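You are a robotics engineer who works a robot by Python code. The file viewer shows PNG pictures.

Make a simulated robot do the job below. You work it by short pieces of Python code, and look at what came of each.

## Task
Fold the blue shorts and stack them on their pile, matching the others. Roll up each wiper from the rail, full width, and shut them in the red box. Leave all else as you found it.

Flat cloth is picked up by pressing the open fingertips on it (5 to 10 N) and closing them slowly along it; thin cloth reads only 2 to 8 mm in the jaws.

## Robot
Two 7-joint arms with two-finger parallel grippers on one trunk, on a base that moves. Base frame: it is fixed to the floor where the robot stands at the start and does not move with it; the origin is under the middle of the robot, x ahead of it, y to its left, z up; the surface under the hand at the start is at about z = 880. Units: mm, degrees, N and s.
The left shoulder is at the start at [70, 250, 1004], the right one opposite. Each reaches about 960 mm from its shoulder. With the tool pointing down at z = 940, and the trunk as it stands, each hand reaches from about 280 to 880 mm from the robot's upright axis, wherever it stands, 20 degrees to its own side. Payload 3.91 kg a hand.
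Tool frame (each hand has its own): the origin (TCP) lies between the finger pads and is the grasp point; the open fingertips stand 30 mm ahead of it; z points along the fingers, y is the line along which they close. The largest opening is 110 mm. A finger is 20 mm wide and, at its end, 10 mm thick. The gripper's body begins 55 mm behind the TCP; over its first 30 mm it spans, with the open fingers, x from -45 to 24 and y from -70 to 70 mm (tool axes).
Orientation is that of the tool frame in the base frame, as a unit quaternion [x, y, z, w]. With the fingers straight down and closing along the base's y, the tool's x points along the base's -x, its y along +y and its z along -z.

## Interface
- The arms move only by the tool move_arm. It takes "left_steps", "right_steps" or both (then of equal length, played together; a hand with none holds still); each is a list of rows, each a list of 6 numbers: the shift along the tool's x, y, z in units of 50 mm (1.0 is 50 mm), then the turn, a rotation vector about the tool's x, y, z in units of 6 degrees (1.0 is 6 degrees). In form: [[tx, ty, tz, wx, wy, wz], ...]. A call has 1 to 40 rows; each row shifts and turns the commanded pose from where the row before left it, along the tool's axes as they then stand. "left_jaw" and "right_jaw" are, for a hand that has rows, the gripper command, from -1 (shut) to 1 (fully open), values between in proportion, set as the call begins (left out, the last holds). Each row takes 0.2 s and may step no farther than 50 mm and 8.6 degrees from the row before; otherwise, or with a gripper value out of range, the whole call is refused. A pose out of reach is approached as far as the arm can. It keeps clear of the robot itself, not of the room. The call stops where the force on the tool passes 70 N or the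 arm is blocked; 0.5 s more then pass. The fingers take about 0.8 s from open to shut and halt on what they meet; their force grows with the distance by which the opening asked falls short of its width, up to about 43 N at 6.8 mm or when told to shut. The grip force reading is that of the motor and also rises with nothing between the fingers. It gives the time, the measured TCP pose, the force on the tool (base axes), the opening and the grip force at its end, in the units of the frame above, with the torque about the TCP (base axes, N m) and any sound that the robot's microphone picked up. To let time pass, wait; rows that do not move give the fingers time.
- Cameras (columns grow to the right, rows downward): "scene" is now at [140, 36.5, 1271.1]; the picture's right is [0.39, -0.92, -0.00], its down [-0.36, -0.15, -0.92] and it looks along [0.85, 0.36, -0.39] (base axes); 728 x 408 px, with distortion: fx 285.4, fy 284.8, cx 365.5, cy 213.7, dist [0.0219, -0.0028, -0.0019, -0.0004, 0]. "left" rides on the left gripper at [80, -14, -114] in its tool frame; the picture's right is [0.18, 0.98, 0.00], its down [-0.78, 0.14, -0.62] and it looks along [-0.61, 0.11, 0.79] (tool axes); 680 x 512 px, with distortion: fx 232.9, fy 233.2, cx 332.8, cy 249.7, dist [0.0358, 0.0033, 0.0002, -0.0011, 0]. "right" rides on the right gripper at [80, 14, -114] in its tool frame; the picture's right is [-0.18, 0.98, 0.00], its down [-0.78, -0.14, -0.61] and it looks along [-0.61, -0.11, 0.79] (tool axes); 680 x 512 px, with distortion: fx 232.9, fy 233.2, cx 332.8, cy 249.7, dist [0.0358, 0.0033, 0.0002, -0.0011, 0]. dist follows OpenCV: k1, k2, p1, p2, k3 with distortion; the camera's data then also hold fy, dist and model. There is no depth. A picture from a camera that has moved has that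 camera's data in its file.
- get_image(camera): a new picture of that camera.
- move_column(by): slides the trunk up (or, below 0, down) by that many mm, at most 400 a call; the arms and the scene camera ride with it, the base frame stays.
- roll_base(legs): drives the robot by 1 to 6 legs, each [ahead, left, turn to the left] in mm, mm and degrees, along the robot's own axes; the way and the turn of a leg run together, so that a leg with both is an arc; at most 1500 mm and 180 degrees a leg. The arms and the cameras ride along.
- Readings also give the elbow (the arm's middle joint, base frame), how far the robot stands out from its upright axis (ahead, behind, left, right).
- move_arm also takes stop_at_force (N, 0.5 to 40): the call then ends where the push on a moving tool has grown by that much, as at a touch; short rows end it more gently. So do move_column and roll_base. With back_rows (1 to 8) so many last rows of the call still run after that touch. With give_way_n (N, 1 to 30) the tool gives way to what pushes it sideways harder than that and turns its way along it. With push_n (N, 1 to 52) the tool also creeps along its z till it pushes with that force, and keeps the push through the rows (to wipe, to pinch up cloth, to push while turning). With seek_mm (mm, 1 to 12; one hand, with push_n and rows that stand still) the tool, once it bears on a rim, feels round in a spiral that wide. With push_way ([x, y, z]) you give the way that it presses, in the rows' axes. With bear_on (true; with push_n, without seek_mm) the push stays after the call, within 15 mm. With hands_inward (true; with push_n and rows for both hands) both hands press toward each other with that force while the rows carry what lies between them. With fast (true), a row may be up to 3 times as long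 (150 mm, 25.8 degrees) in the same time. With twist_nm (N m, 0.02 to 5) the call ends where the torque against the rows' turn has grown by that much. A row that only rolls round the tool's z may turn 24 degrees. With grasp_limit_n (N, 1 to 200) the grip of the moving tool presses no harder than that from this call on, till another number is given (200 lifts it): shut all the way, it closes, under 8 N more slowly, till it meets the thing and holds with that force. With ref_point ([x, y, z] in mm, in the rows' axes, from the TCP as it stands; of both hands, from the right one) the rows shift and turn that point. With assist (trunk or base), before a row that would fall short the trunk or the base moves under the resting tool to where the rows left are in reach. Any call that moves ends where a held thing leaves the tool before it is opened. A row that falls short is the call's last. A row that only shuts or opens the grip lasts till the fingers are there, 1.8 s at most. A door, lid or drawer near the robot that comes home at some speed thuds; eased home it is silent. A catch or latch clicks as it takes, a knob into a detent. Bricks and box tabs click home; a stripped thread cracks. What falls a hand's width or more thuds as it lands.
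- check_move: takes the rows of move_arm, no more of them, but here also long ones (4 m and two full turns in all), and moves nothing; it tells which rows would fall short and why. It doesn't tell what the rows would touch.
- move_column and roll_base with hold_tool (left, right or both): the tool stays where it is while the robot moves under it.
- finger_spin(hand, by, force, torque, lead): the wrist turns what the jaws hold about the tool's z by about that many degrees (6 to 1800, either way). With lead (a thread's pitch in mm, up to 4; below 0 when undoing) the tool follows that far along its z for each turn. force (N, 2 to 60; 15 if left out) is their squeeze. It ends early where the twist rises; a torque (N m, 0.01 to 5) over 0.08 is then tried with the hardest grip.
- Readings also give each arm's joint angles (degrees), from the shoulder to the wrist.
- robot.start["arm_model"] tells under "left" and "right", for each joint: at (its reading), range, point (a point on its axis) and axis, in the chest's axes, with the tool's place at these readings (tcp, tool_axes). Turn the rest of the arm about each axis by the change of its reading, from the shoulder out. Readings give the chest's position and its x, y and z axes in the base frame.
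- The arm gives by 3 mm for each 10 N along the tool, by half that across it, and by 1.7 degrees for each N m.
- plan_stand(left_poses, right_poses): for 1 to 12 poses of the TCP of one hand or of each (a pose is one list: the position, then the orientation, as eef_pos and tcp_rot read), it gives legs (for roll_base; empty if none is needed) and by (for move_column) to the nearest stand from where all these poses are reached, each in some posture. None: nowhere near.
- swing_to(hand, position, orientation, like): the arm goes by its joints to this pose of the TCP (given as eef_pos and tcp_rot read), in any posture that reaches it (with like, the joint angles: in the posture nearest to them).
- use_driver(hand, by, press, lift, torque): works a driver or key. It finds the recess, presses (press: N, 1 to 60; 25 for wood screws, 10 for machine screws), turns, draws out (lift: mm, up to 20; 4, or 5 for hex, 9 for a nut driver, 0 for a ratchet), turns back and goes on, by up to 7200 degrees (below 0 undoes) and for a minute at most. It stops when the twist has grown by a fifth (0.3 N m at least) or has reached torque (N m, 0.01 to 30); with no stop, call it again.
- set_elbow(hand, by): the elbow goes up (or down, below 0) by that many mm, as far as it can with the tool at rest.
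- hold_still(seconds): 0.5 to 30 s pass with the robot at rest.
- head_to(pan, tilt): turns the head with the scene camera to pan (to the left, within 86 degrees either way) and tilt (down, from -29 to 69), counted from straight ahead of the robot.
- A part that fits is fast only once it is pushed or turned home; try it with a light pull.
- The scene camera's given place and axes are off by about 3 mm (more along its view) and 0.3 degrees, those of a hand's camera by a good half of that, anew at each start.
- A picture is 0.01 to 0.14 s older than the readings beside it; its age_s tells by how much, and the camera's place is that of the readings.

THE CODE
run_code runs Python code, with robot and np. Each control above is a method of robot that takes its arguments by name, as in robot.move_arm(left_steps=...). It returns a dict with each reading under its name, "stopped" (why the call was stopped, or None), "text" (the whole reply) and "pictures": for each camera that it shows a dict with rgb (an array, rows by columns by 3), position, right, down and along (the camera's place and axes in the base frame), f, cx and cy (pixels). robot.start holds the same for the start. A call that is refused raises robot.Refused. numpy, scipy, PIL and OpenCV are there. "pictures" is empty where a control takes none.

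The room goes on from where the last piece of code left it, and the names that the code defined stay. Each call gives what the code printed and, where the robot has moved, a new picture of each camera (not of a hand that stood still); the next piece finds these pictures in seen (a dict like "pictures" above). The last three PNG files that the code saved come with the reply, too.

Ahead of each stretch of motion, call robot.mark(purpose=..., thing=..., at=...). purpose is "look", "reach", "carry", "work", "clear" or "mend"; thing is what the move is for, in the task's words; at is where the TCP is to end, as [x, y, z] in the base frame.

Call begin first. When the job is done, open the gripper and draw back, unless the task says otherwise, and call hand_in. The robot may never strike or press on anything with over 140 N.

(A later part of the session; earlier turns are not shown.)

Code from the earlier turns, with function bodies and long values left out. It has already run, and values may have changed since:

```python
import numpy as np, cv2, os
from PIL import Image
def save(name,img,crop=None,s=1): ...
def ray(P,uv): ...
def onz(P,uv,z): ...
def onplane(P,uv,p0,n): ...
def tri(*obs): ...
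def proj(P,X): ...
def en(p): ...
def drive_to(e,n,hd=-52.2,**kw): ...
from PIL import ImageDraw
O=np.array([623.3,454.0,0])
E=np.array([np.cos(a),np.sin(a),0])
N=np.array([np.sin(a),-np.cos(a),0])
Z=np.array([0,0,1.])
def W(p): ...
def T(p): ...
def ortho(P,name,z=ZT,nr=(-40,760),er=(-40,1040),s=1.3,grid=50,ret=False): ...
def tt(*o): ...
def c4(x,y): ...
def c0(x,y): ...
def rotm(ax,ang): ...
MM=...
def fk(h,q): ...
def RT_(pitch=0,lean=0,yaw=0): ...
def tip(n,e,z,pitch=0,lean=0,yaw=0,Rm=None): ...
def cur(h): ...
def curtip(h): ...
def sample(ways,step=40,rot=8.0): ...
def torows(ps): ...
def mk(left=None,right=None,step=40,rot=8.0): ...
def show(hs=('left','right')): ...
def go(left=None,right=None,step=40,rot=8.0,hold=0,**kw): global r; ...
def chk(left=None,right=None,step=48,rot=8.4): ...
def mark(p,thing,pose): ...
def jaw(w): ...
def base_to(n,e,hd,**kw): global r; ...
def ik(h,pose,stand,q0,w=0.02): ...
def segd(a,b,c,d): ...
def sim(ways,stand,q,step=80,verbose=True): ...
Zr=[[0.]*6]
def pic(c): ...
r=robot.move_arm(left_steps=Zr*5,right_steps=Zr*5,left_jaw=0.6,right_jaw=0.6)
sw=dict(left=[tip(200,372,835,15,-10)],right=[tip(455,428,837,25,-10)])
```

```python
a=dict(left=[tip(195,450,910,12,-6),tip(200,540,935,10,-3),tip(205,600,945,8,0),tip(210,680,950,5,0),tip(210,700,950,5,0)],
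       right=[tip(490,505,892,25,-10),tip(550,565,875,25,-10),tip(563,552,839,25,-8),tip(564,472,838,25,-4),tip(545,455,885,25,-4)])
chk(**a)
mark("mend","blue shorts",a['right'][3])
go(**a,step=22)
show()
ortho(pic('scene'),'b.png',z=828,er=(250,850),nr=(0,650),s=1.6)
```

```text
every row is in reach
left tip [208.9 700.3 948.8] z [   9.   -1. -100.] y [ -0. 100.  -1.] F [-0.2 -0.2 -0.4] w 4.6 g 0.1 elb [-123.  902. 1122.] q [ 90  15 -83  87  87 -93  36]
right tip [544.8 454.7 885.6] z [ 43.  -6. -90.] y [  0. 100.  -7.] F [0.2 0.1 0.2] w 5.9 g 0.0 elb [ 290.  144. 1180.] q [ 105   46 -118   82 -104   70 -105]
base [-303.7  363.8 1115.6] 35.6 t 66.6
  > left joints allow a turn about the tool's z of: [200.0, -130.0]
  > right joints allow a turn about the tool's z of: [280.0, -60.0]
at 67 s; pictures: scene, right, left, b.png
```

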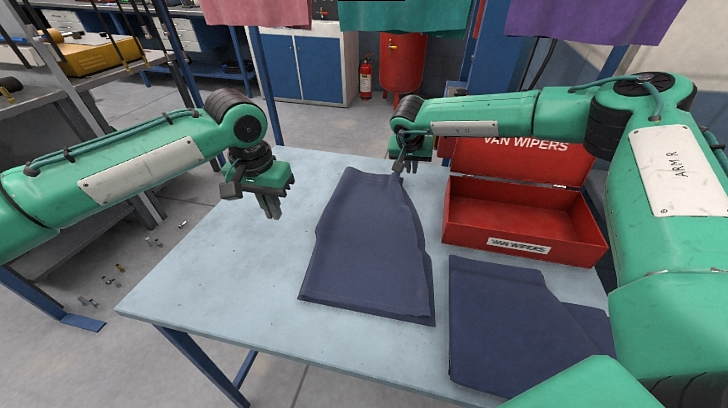

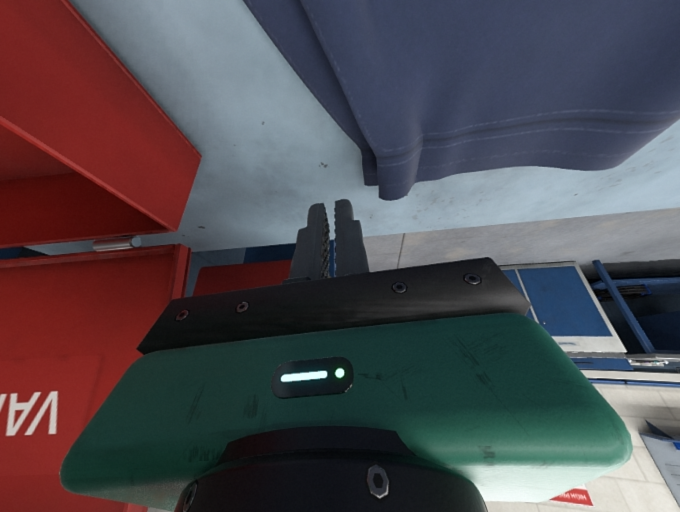

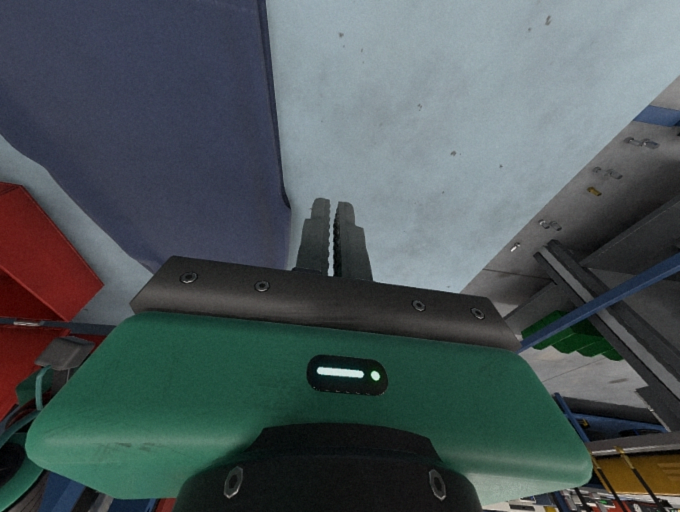

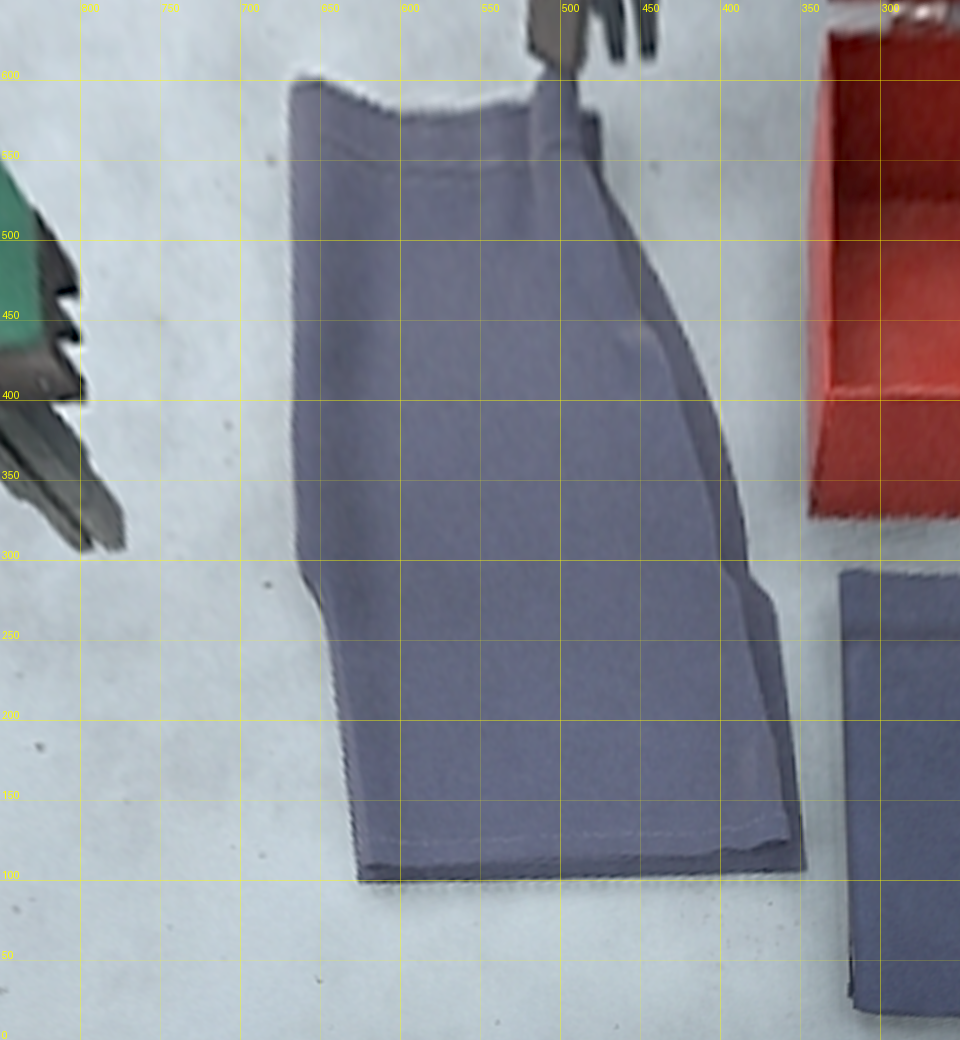

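```python
qs={h:np.array(r[h+'_joint angles']) for h in MM}
zc=1114
stB=(-303.7,363.8,35.6,zc)
for yr in(-90,90):
  print('right yaw',yr)
  pL=tip(310,630,880,0,0,-90);pR=tip(310,428,880,0,0,yr)
  q=sim({'left':[cur('left'),tip(260,670,930,0,0,-45),pL],'right':[cur('right'),tip(430,440,915,10,0,yr/2),pR]},stB,qs)
  for f in np.linspace(0,1,5)[1:]:
    stG=(-303.7-f*66,363.8+f*126,35.6*(1-f),zc)
    q=sim({'left':[pL,pL],'right':[pR,pR]},stG,q,verbose=f==1)
  q=sim({'left':[pL,tip(310,630,826,0,0,-90),tip(320,610,1120,0,0,-90)],'right':[pR,tip(310,428,826,0,0,yr),tip(320,408,1120,0,0,yr)]},stG,q)
  stP=(-440,170,0,zc);sg=-np.sign(yr)
  q=sim({'left':[tip(250,290,1120,0,0,-90),tip(180,290,1000,0,25,-90),tip(42,290,865,0,55,-90)],'right':[tip(250,88,1120,0,0,yr),tip(180,88,1000,0,25*sg,yr),tip(42,88,865,0,55*sg,yr)]},stP,q)
```

```text
right yaw -90
err 0.0 clear 52 ('left', array([ 87,  -8, -88,  54,  86, -91, -64]), array([ -32.,  773., 1098.])) ('right', array([ 107,   57, -115,  110,  -84,   78,   -3]), array([ 269.,   68., 1178.]))
err 0.0 clear 52 ('left', array([ 86,  27, -87,  78,  87, -91, -39]), array([  61.,  904., 1094.])) ('right', array([  98,   17, -107,   73,  -78,   79,  -36]), array([  82.,  143., 1166.]))
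err 0.0 clear 52 ('left', array([ 104,   19,  -80,   64,   96, -109,  -43]), array([  68.,  851., 1215.])) ('right', array([114,  15, -99,  61, -68,  99, -44]), array([  55.,  158., 1274.]))
err 0.0 clear 52 ('left', array([  75,   38, -103,  141,   12, -100,   13]), array([ -58.,  650., 1028.])) ('right', array([  94,   24, -120,  138, -157,   98,   33]), array([  -1., -226., 1132.]))
right yaw 90
err 28.7 clear 47 ('left', array([ 87,  -8, -88,  54,  86, -91, -64]), array([ -32.,  773., 1098.])) ('right', array([ 106,   56, -112,  114,  -90,   79, -172]), array([ 272.,   72., 1171.]))
err 103.0 clear 52 ('left', array([ 86,  27, -87,  78,  87, -91, -39]), array([  61.,  904., 1094.])) ('right', array([ 119,   10, -137,   97,  -90,   43, -172]), array([  50.,  182., 1294.]))
err 140.9 clear 47 ('left', array([ 104,   19,  -80,   64,   96, -109,  -43]), array([  68.,  851., 1215.])) ('right', array([  99,   20,  -72,   84,  -90,  107, -172]), array([  72.,  119., 1185.]))
err 141.1 clear 48 ('left', array([  75,   38, -103,  141,   12, -100,   13]), array([ -58.,  650., 1028.])) ('right', array([ 119,    3, -142,  138, -147,   81, -117]), array([ -16.,  -86., 1295.]))
at 67 s; pictures: none, as the robot has not moved
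```

```python
pL=tip(310,630,880,0,0,-90);pR=tip(310,428,880,0,0,-90)
a=dict(left=[tip(260,675,930,0,0,-45),pL],right=[tip(430,440,910,10,0,-45),pR])
chk(**a)
mark("reach","blue shorts",pL)
go(**a,left_jaw=jaw(62),right_jaw=jaw(62))
show()
base_to(-370,490,0,hold_tool='both')
r=robot.head_to(pan=0,tilt=42)
show()
ortho(pic('scene'),'b.png',z=828,er=(250,850),nr=(0,650),s=1.6)
```

```text
every row is in reach
left tip [311.1 629.9 879.2] z [  -0.    0. -100.] y [100.  -0.  -0.] F [-0.  -0.9 -0.6] w 61.8 g 0.1 elb [ -32.  777. 1097.] q [ 87  -7 -87  56  86 -91 -63]
right tip [309.9 429.2 880.2] z [  -0.   -0. -100.] y [100.  -0.  -0.] F [0.7 0.1 0.8] w 62.1 g 0.0 elb [ 271.   67. 1180.] q [ 108   57 -115  112  -84   78   -2]
base [-303.7  363.8 1114.4] 35.6 t 69.9
  > left joints allow a turn about the tool's z of: [100.0, -230.0]
  > right joints allow a turn about the tool's z of: [170.0, -170.0]
leg [-25.  142.7 -35.6]
left tip [314.  620.6 879.2] z [  -0.    0. -100.] y [100.  -1.  -0.] F [-0.5 -0.8 -0.9] w 61.8 g 0.1 elb [  68.  901. 1097.] q [ 87  28 -87  80  87 -91 -38]
right tip [311.2 419.  880.3] z [  -1.   -0. -100.] y [100.  -1.  -1.] F [ 0.4 -0.2  0.5] w 62.1 g 0.0 elb [  82.  133. 1173.] q [  99   17 -107   75  -78   79  -34]
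base [-369.6  489.8 1114.9] -0.5 t 76.7
at 77 s; pictures: scene, right, left, b.png
```

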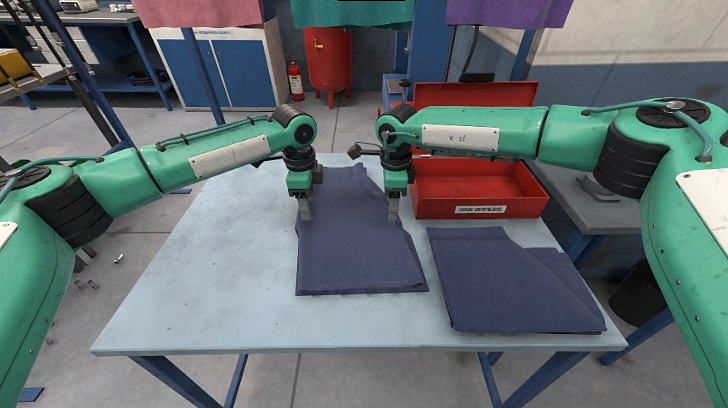

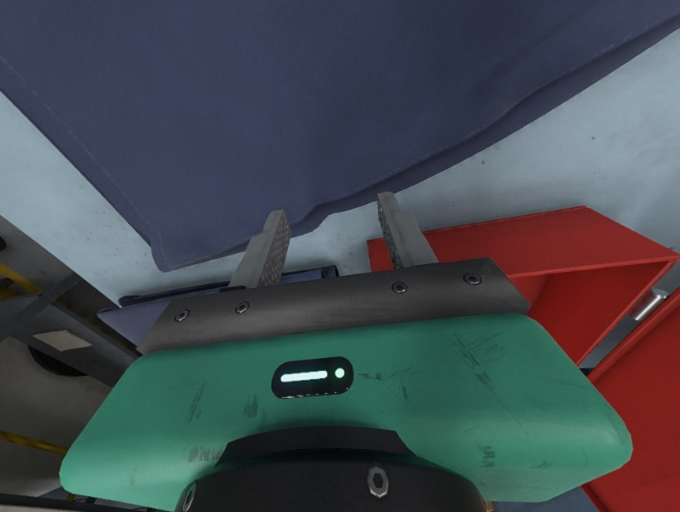

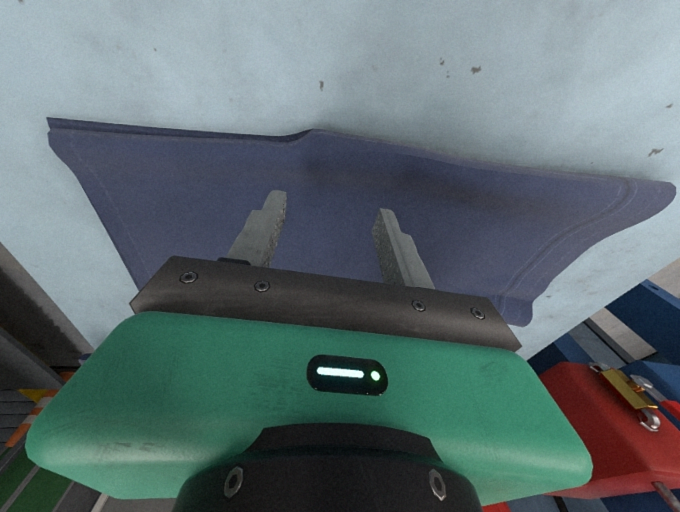

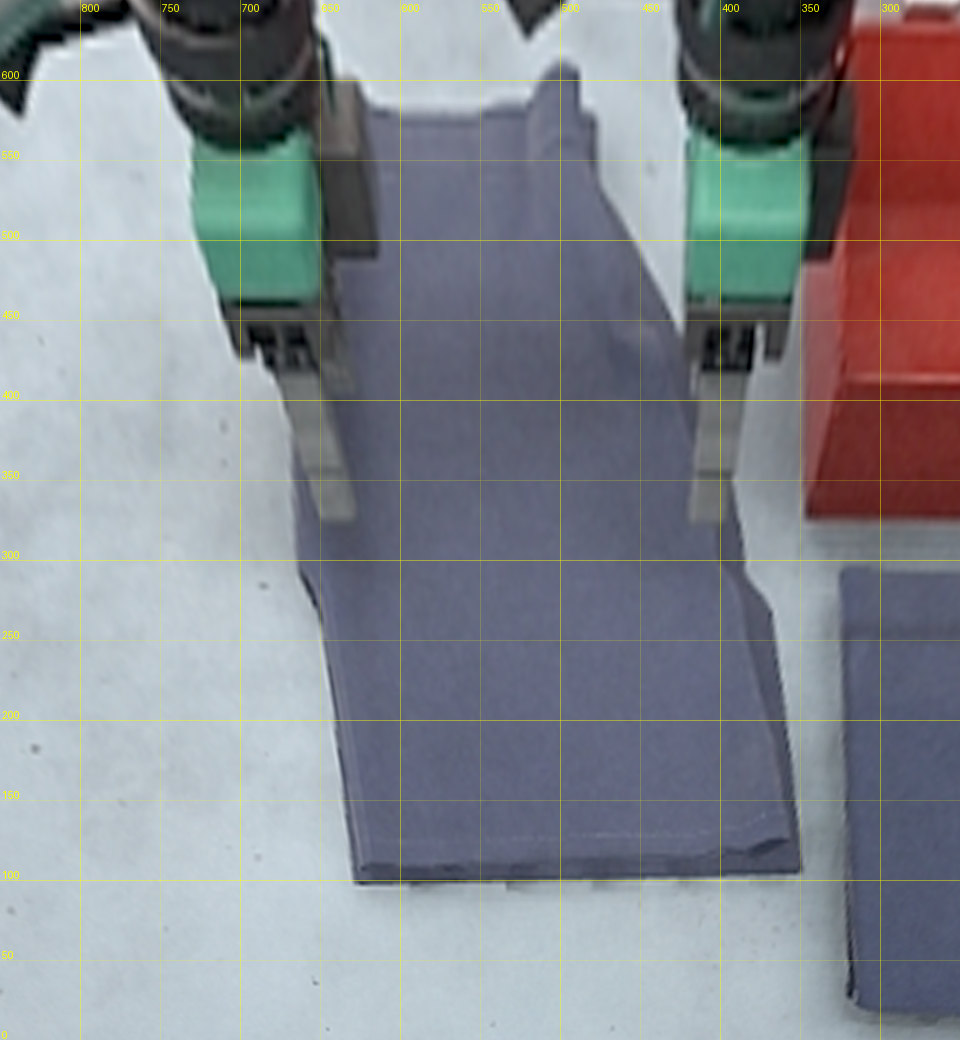

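```python
mark("work","blue shorts",tip(310,628,827,0,0,-90))
go(left=[tip(310,628,833,0,0,-90)],right=[tip(313,431,833,0,0,-90)],step=25)
r=robot.move_arm(left_steps=Zr*8,right_steps=Zr*8,push_n=8)
show()
r=robot.move_arm(left_steps=Zr*3,right_steps=Zr*3,push_n=8,left_jaw=-1,right_jaw=-1)
show()
```

```text
left tip [310.3 627.  824.1] z [  -0.    0. -100.] y [100.   0.  -0.] F [-0.3 -0.8  8.3] w 61.8 g 0.0 elb [  63.  905. 1067.] q [ 82  28 -88  80  84 -87 -38]
right tip [312.5 429.4 825.3] z [   0.   -0. -100.] y [100.   0.   0.] F [ 0.2 -1.2  8.4] w 62.1 g 0.5 elb [  89.  147. 1141.] q [  95   15 -109   73  -81   75  -34]
base [-369.6  489.8 1115.1] -0.5 t 80.1
  > left_mean force: [-0.81, -0.33, 4.96]
  > right_mean force: [-0.36, -0.71, 5.11]
  > left joints allow a turn about the tool's z of: [130.0, -210.0]
  > right joints allow a turn about the tool's z of: [210.0, -130.0]
left tip [309.6 626.3 824. ] z [   0.   -0. -100.] y [100.   0.   0.] F [-0.4 -1.1  7.4] w 7.8 g 13.9 elb [  62.  905. 1066.] q [ 82  28 -88  80  83 -87 -38]
right tip [312.8 430.6 826.3] z [   0.    0. -100.] y [100.   0.   0.] F [-0.5  0.3  8.2] w 8.4 g 25.3 elb [  88.  146. 1141.] q [  95   15 -108   73  -81   75  -35]
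base [-369.6  489.8 1115. ] -0.5 t 85.7
  > left_mean force: [-1.13, -0.19, 8.21]
  > right_mean force: [0.05, 0.73, 8.01]
  > left joints allow a turn about the tool's z of: [130.0, -210.0]
  > right joints allow a turn about the tool's z of: [210.0, -130.0]
at 86 s; pictures: scene, right, left
```

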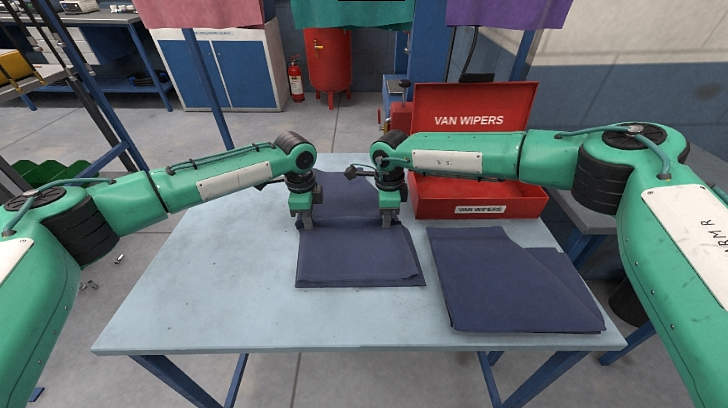

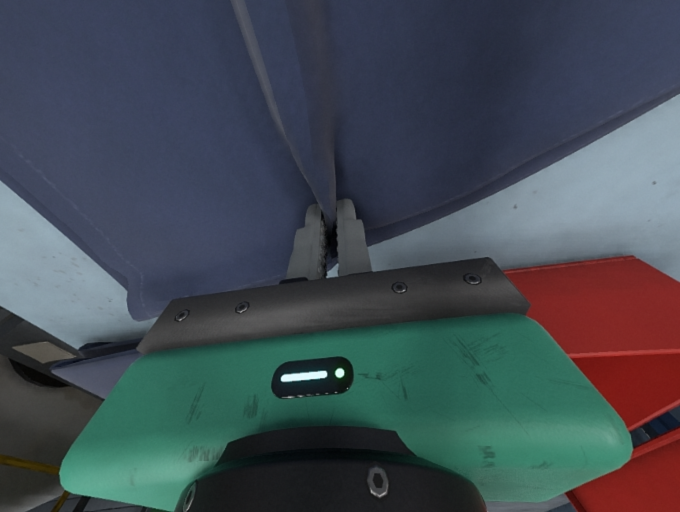

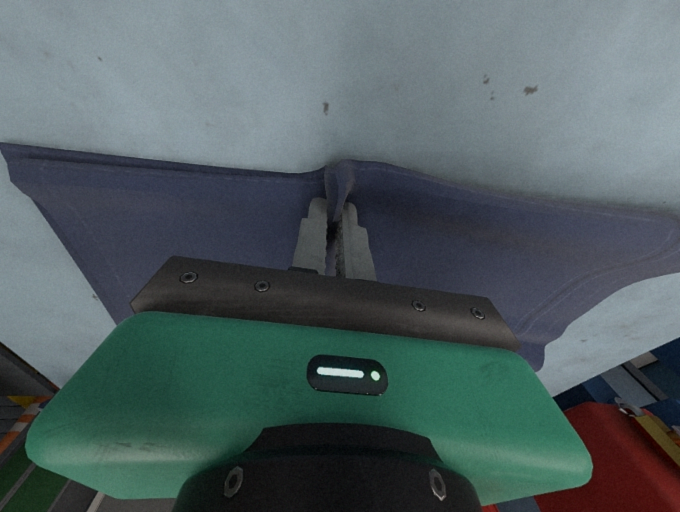

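```python
mark("carry","blue shorts",tip(300,628,1110,0,0,-90))
go(left=[tip(312,628,950,0,0,-90),tip(315,628,1050,0,0,-90),tip(300,628,1112,0,0,-90)],right=[tip(315,429,951,0,0,-90),tip(318,429,1051,0,0,-90),tip(303,429,1113,0,0,-90)],step=28)
show()
```

```text
left tip [ 300.4  627.3 1107.4] z [  -0.    1. -100.] y [100.  -0.  -0.] F [-0.5 -2.3 -2.2] w 7.3 g 12.2 elb [  55.  889. 1230.] q [ 108   26  -87   74  102 -105  -39]
right tip [ 303.8  428.7 1109.2] z [  -0.   -0. -100.] y [100.   0.  -0.] F [ 0.4  1.1 -0.5] w 8.1 g 23.7 elb [  57.  153. 1275.] q [114  14 -98  67 -68  98 -38]
base [-369.6  489.8 1114.7] -0.5 t 88.4
  > left joints allow a turn about the tool's z of: [130.0, -230.0]
  > right joints allow a turn about the tool's z of: [230.0, -130.0]
at 88 s; pictures: scene, right, left
```

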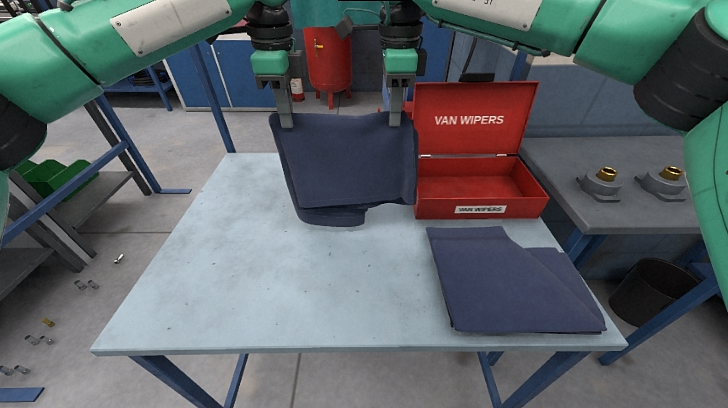

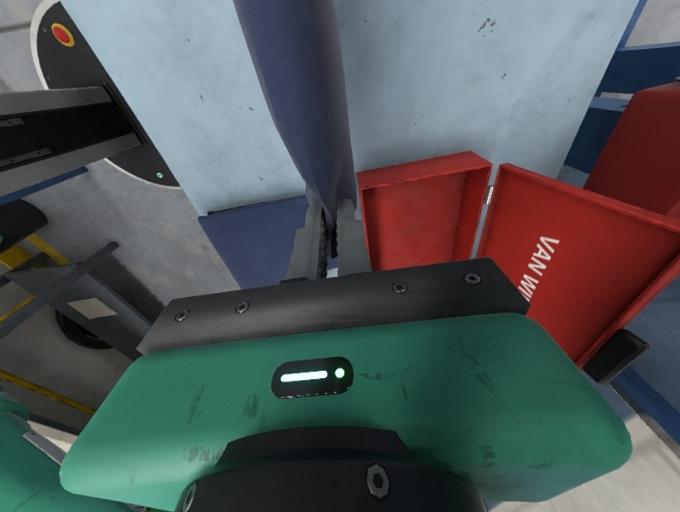

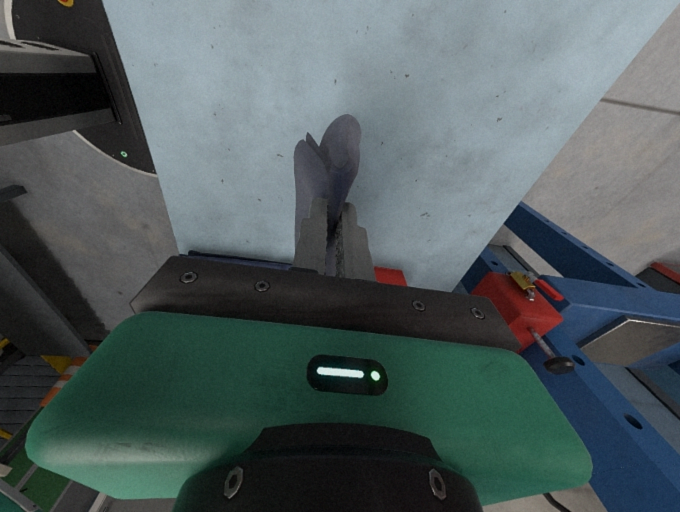

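```python
def vortho(P,name,n=300,er=(300,750),zr=(800,1200),s=2,grid=50):
    h=int((zr[1]-zr[0])*s);w=int((er[1]-er[0])*s)
    zz=zr[1]-(np.arange(h)+.5)/s; ee=er[1]-(np.arange(w)+.5)/s
    EE,ZZ=np.meshgrid(ee,zz)
    X=O+n*N+EE[...,None]*E+ZZ[...,None]*Z
    uv=proj(P,X.reshape(-1,3)).astype(np.float32)
    img=cv2.remap(P['rgb'],uv[:,0].reshape(h,w),uv[:,1].reshape(h,w),cv2.INTER_CUBIC)
    img=(255*(img/255.)**0.7).astype(np.uint8)
    im=Image.fromarray(img);d=ImageDraw.Draw(im,'RGBA')
    for z in range(int(np.ceil(zr[0]/grid))*grid,int(zr[1]),grid):
        yy=(zr[1]-z)*s;d.line([(0,yy),(w,yy)],fill=(255,255,0,70));d.text((2,yy-11),str(z),fill=(255,255,0,255))
    for e in range(int(np.ceil(er[0]/grid))*grid,int(er[1]),grid):
        xx=(er[1]-e)*s;d.line([(xx,0),(xx,h)],fill=(255,255,0,70));d.text((xx+2,2),str(e),fill=(255,255,0,255))
    im.save(name)
vortho(seen['scene'],'a.png',n=295,s=2.5)
save('b.png',seen['left']['rgb'],(250,90,420,280),5)
```

```text
at 88 s; pictures: a.png, b.png
```

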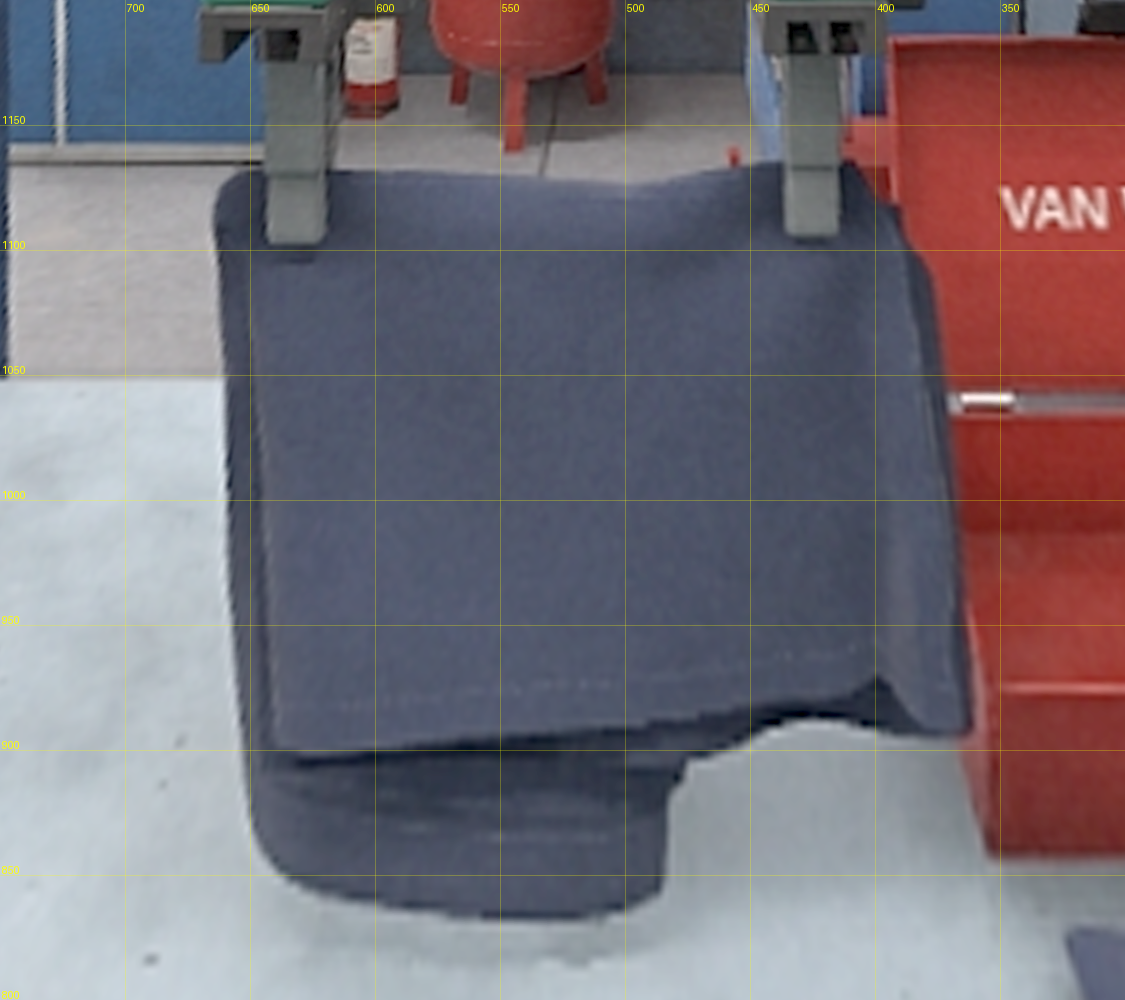

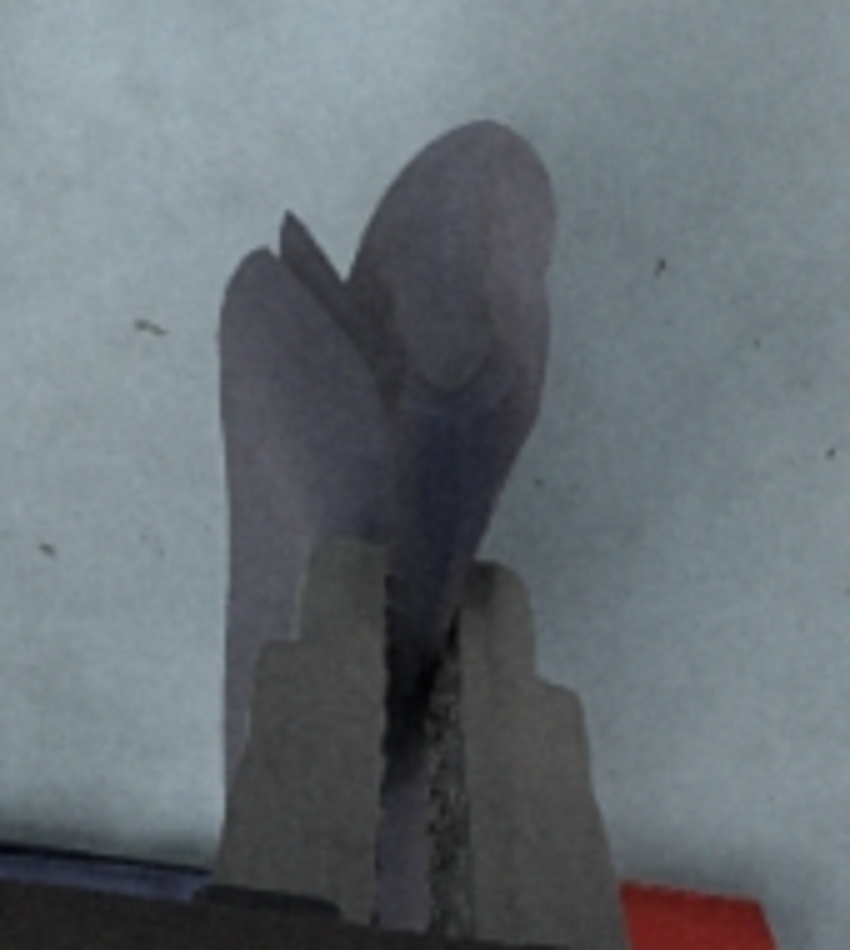

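```python
mark("carry","blue shorts",tip(245,300,1110,0,0,-90))
base_to(-430,165,0)
show()
vortho(pic('scene'),'a.png',n=240,er=(-50,400),s=2.5)
```

```text
leg [ -59.  -325.1    0.5]
left tip [ 238.9  307.4 1106.8] z [  -0.    1. -100.] y [100.   0.  -0.] F [-0.6 -2.3 -2.2] w 7.3 g 12.9 elb [  -9.  568. 1230.] q [ 108   26  -87   74  102 -105  -39]
right tip [ 244.   109.  1108.7] z [   0.    0. -100.] y [100.   1.   0.] F [ 0.2  1.5 -0.6] w 8.1 g 24.0 elb [  -1. -168. 1275.] q [114  14 -98  67 -68  98 -38]
base [-429.6  163.3 1114.9] -0.1 t 91.0
at 91 s; pictures: scene, right, left, a.png
```

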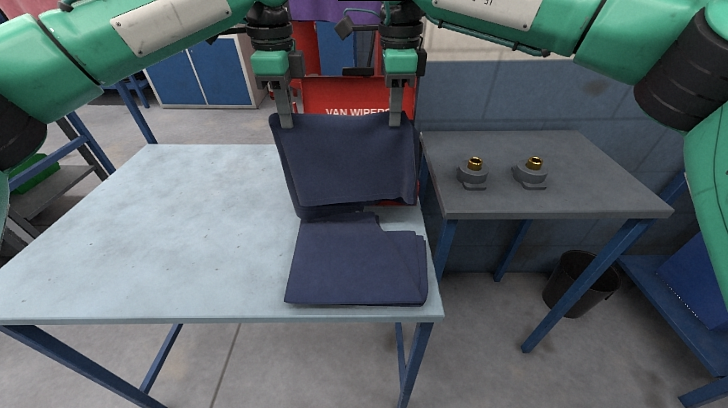

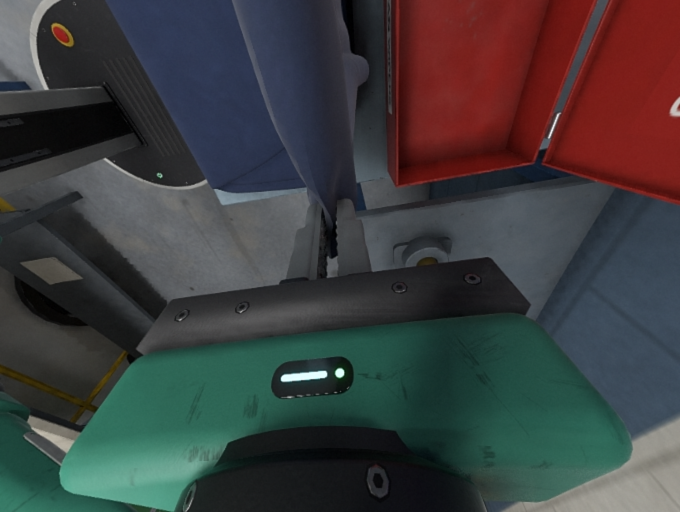

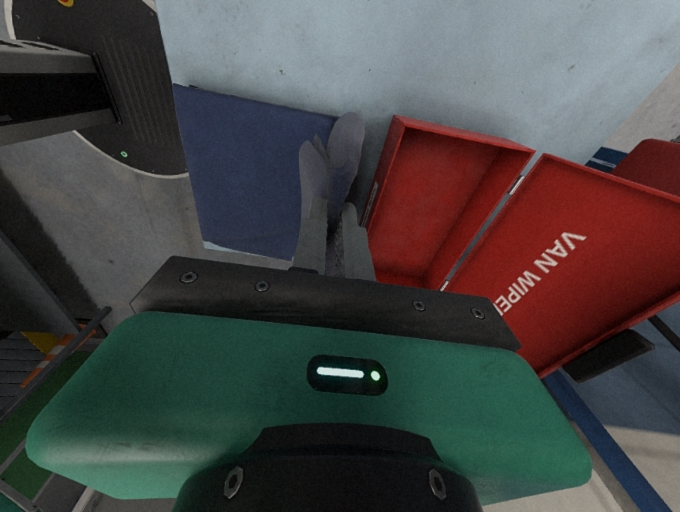

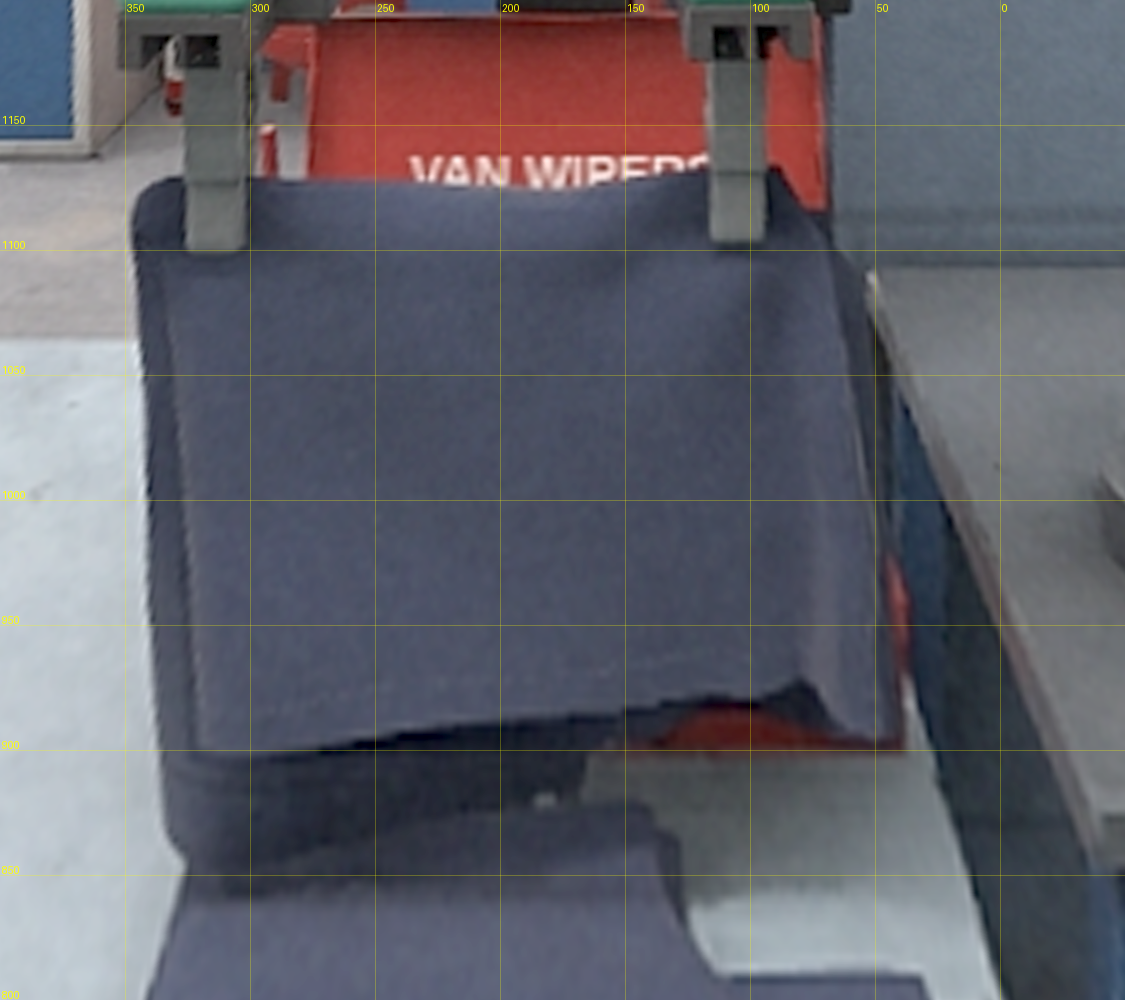

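```python
def both(pts,eL=290,eR=91,dn=3,dz=1.5): return dict(left=[tip(n,eL,z,0,l,-90) for n,z,l in pts],right=[tip(n+dn,eR,z+dz,0,l,-90) for n,z,l in pts])
chk(**both([(280,1104,0),(275,1070,3),(255,1030,8),(200,1005,15),(130,945,30),(45,868,48)]))
mark("carry","blue shorts",tip(255,290,1030,0,8,-90))
go(**both([(280,1106,0),(278,1075,3),(255,1032,8)]),step=18)
show()
vortho(pic('scene'),'a.png',n=240,er=(-50,400),s=2.5)
save('b.png',pic('left')['rgb'],(200,60,460,280),4)
```

```text
every row is in reach
left tip [ 254.9  290.1 1031.6] z [ 14.  -0. -99.] y [99. -0. 14.] F [-0.3 -2.3 -1.8] w 7.3 g 12.3 elb [  -4.  581. 1194.] q [102  28 -88  82  94 -94 -35]
right tip [ 258.9   91.6 1033.2] z [ 14.   0. -99.] y [99.  0. 14.] F [ 0.6  1.8 -0.2] w 8.1 g 23.8 elb [   1. -205. 1245.] q [ 110   20 -101   78  -77   86  -34]
base [-429.6  163.4 1115. ] -0.1 t 95.5
  > left joints allow a turn about the tool's z of: [130.0, -210.0]
  > right joints allow a turn about the tool's z of: [210.0, -130.0]
at 97 s; pictures: scene, right, left, a.png, b.png
```

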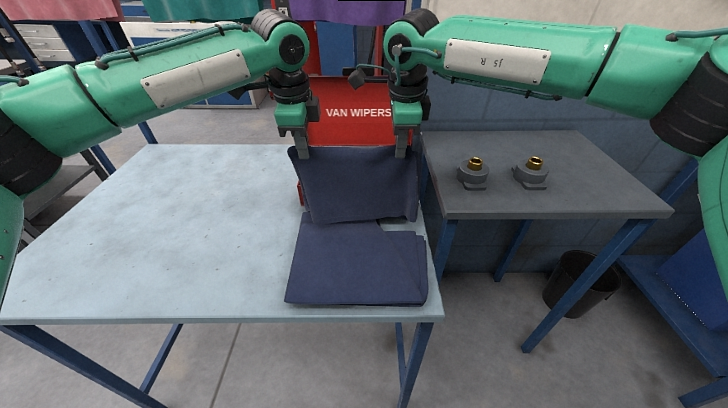

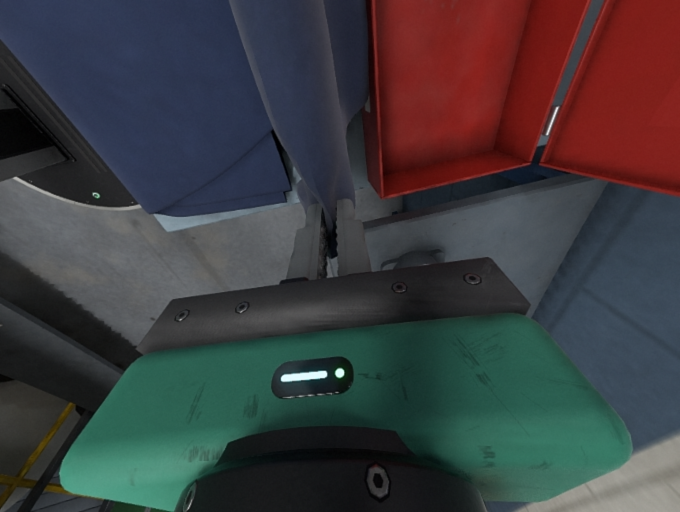

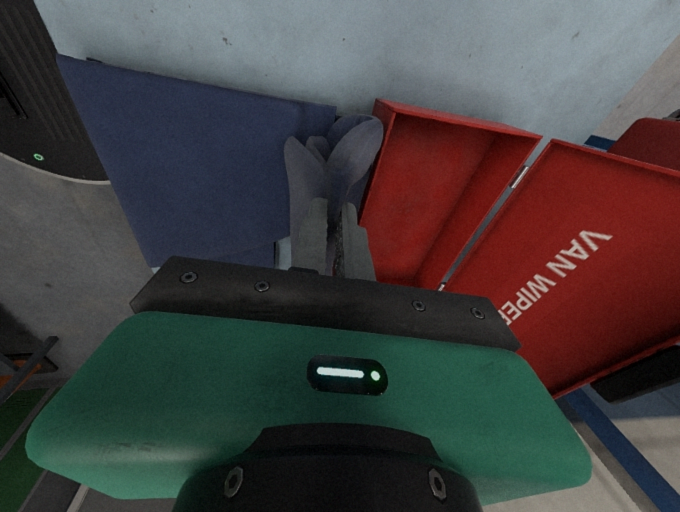

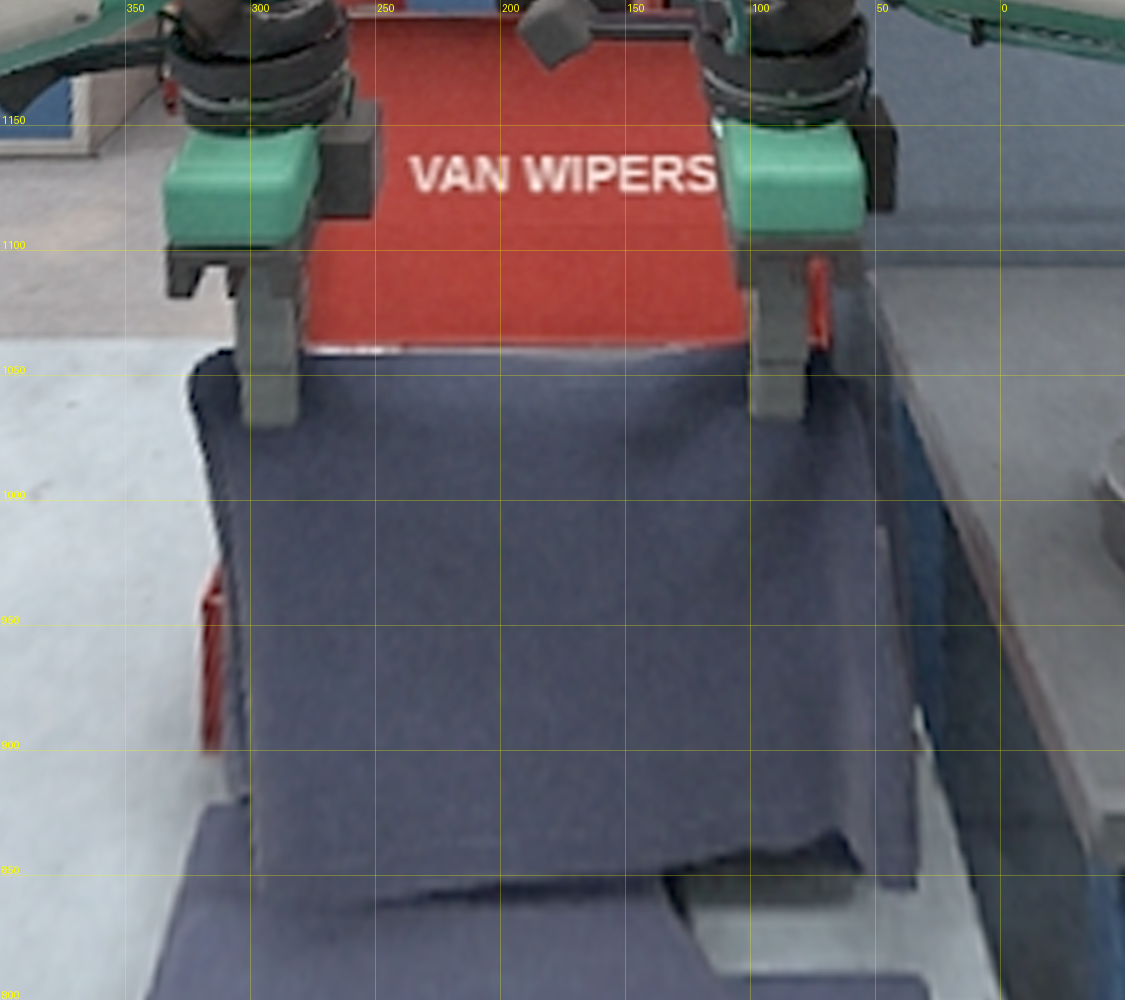

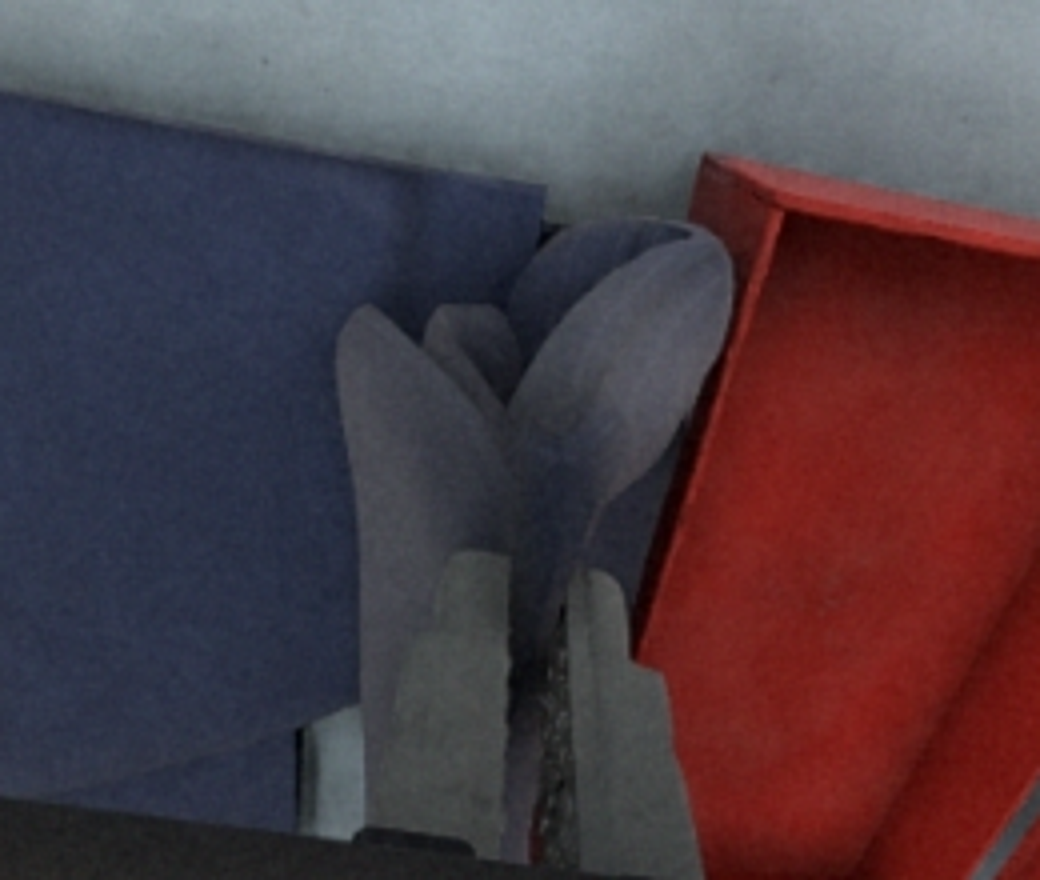

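```python
mark("carry","blue shorts",tip(135,292,965,0,28,-90))
go(**both([(225,1026,12),(185,1008,19),(135,965,28)],eL=293,eR=93),step=16)
show()
save('a.png',pic('scene')['rgb'],(260,130,460,330),5)
save('b.png',pic('left')['rgb'],(200,40,500,280),4)
```

```text
left tip [134.9 293.4 964. ] z [ 47.   1. -88.] y [88.  0. 47.] F [-0.2 -1.9 -2.1] w 7.3 g 12.1 elb [ -46.  655. 1172.] q [101  40 -94 122  70 -85  -6]
right tip [137.7  93.  966. ] z [ 47.  -0. -88.] y [88. -0. 47.] F [ 0.6  1.4 -0.1] w 7.8 g 22.5 elb [ -26. -261. 1254.] q [ 114   28 -108  118 -104   74    3]
base [-429.5  163.4 1114.3] -0.1 t 99.7
  > left joints allow a turn about the tool's z of: [170.0, -190.0]
  > right joints allow a turn about the tool's z of: [190.0, -170.0]
at 100 s; pictures: scene, right, left, a.png, b.png
```

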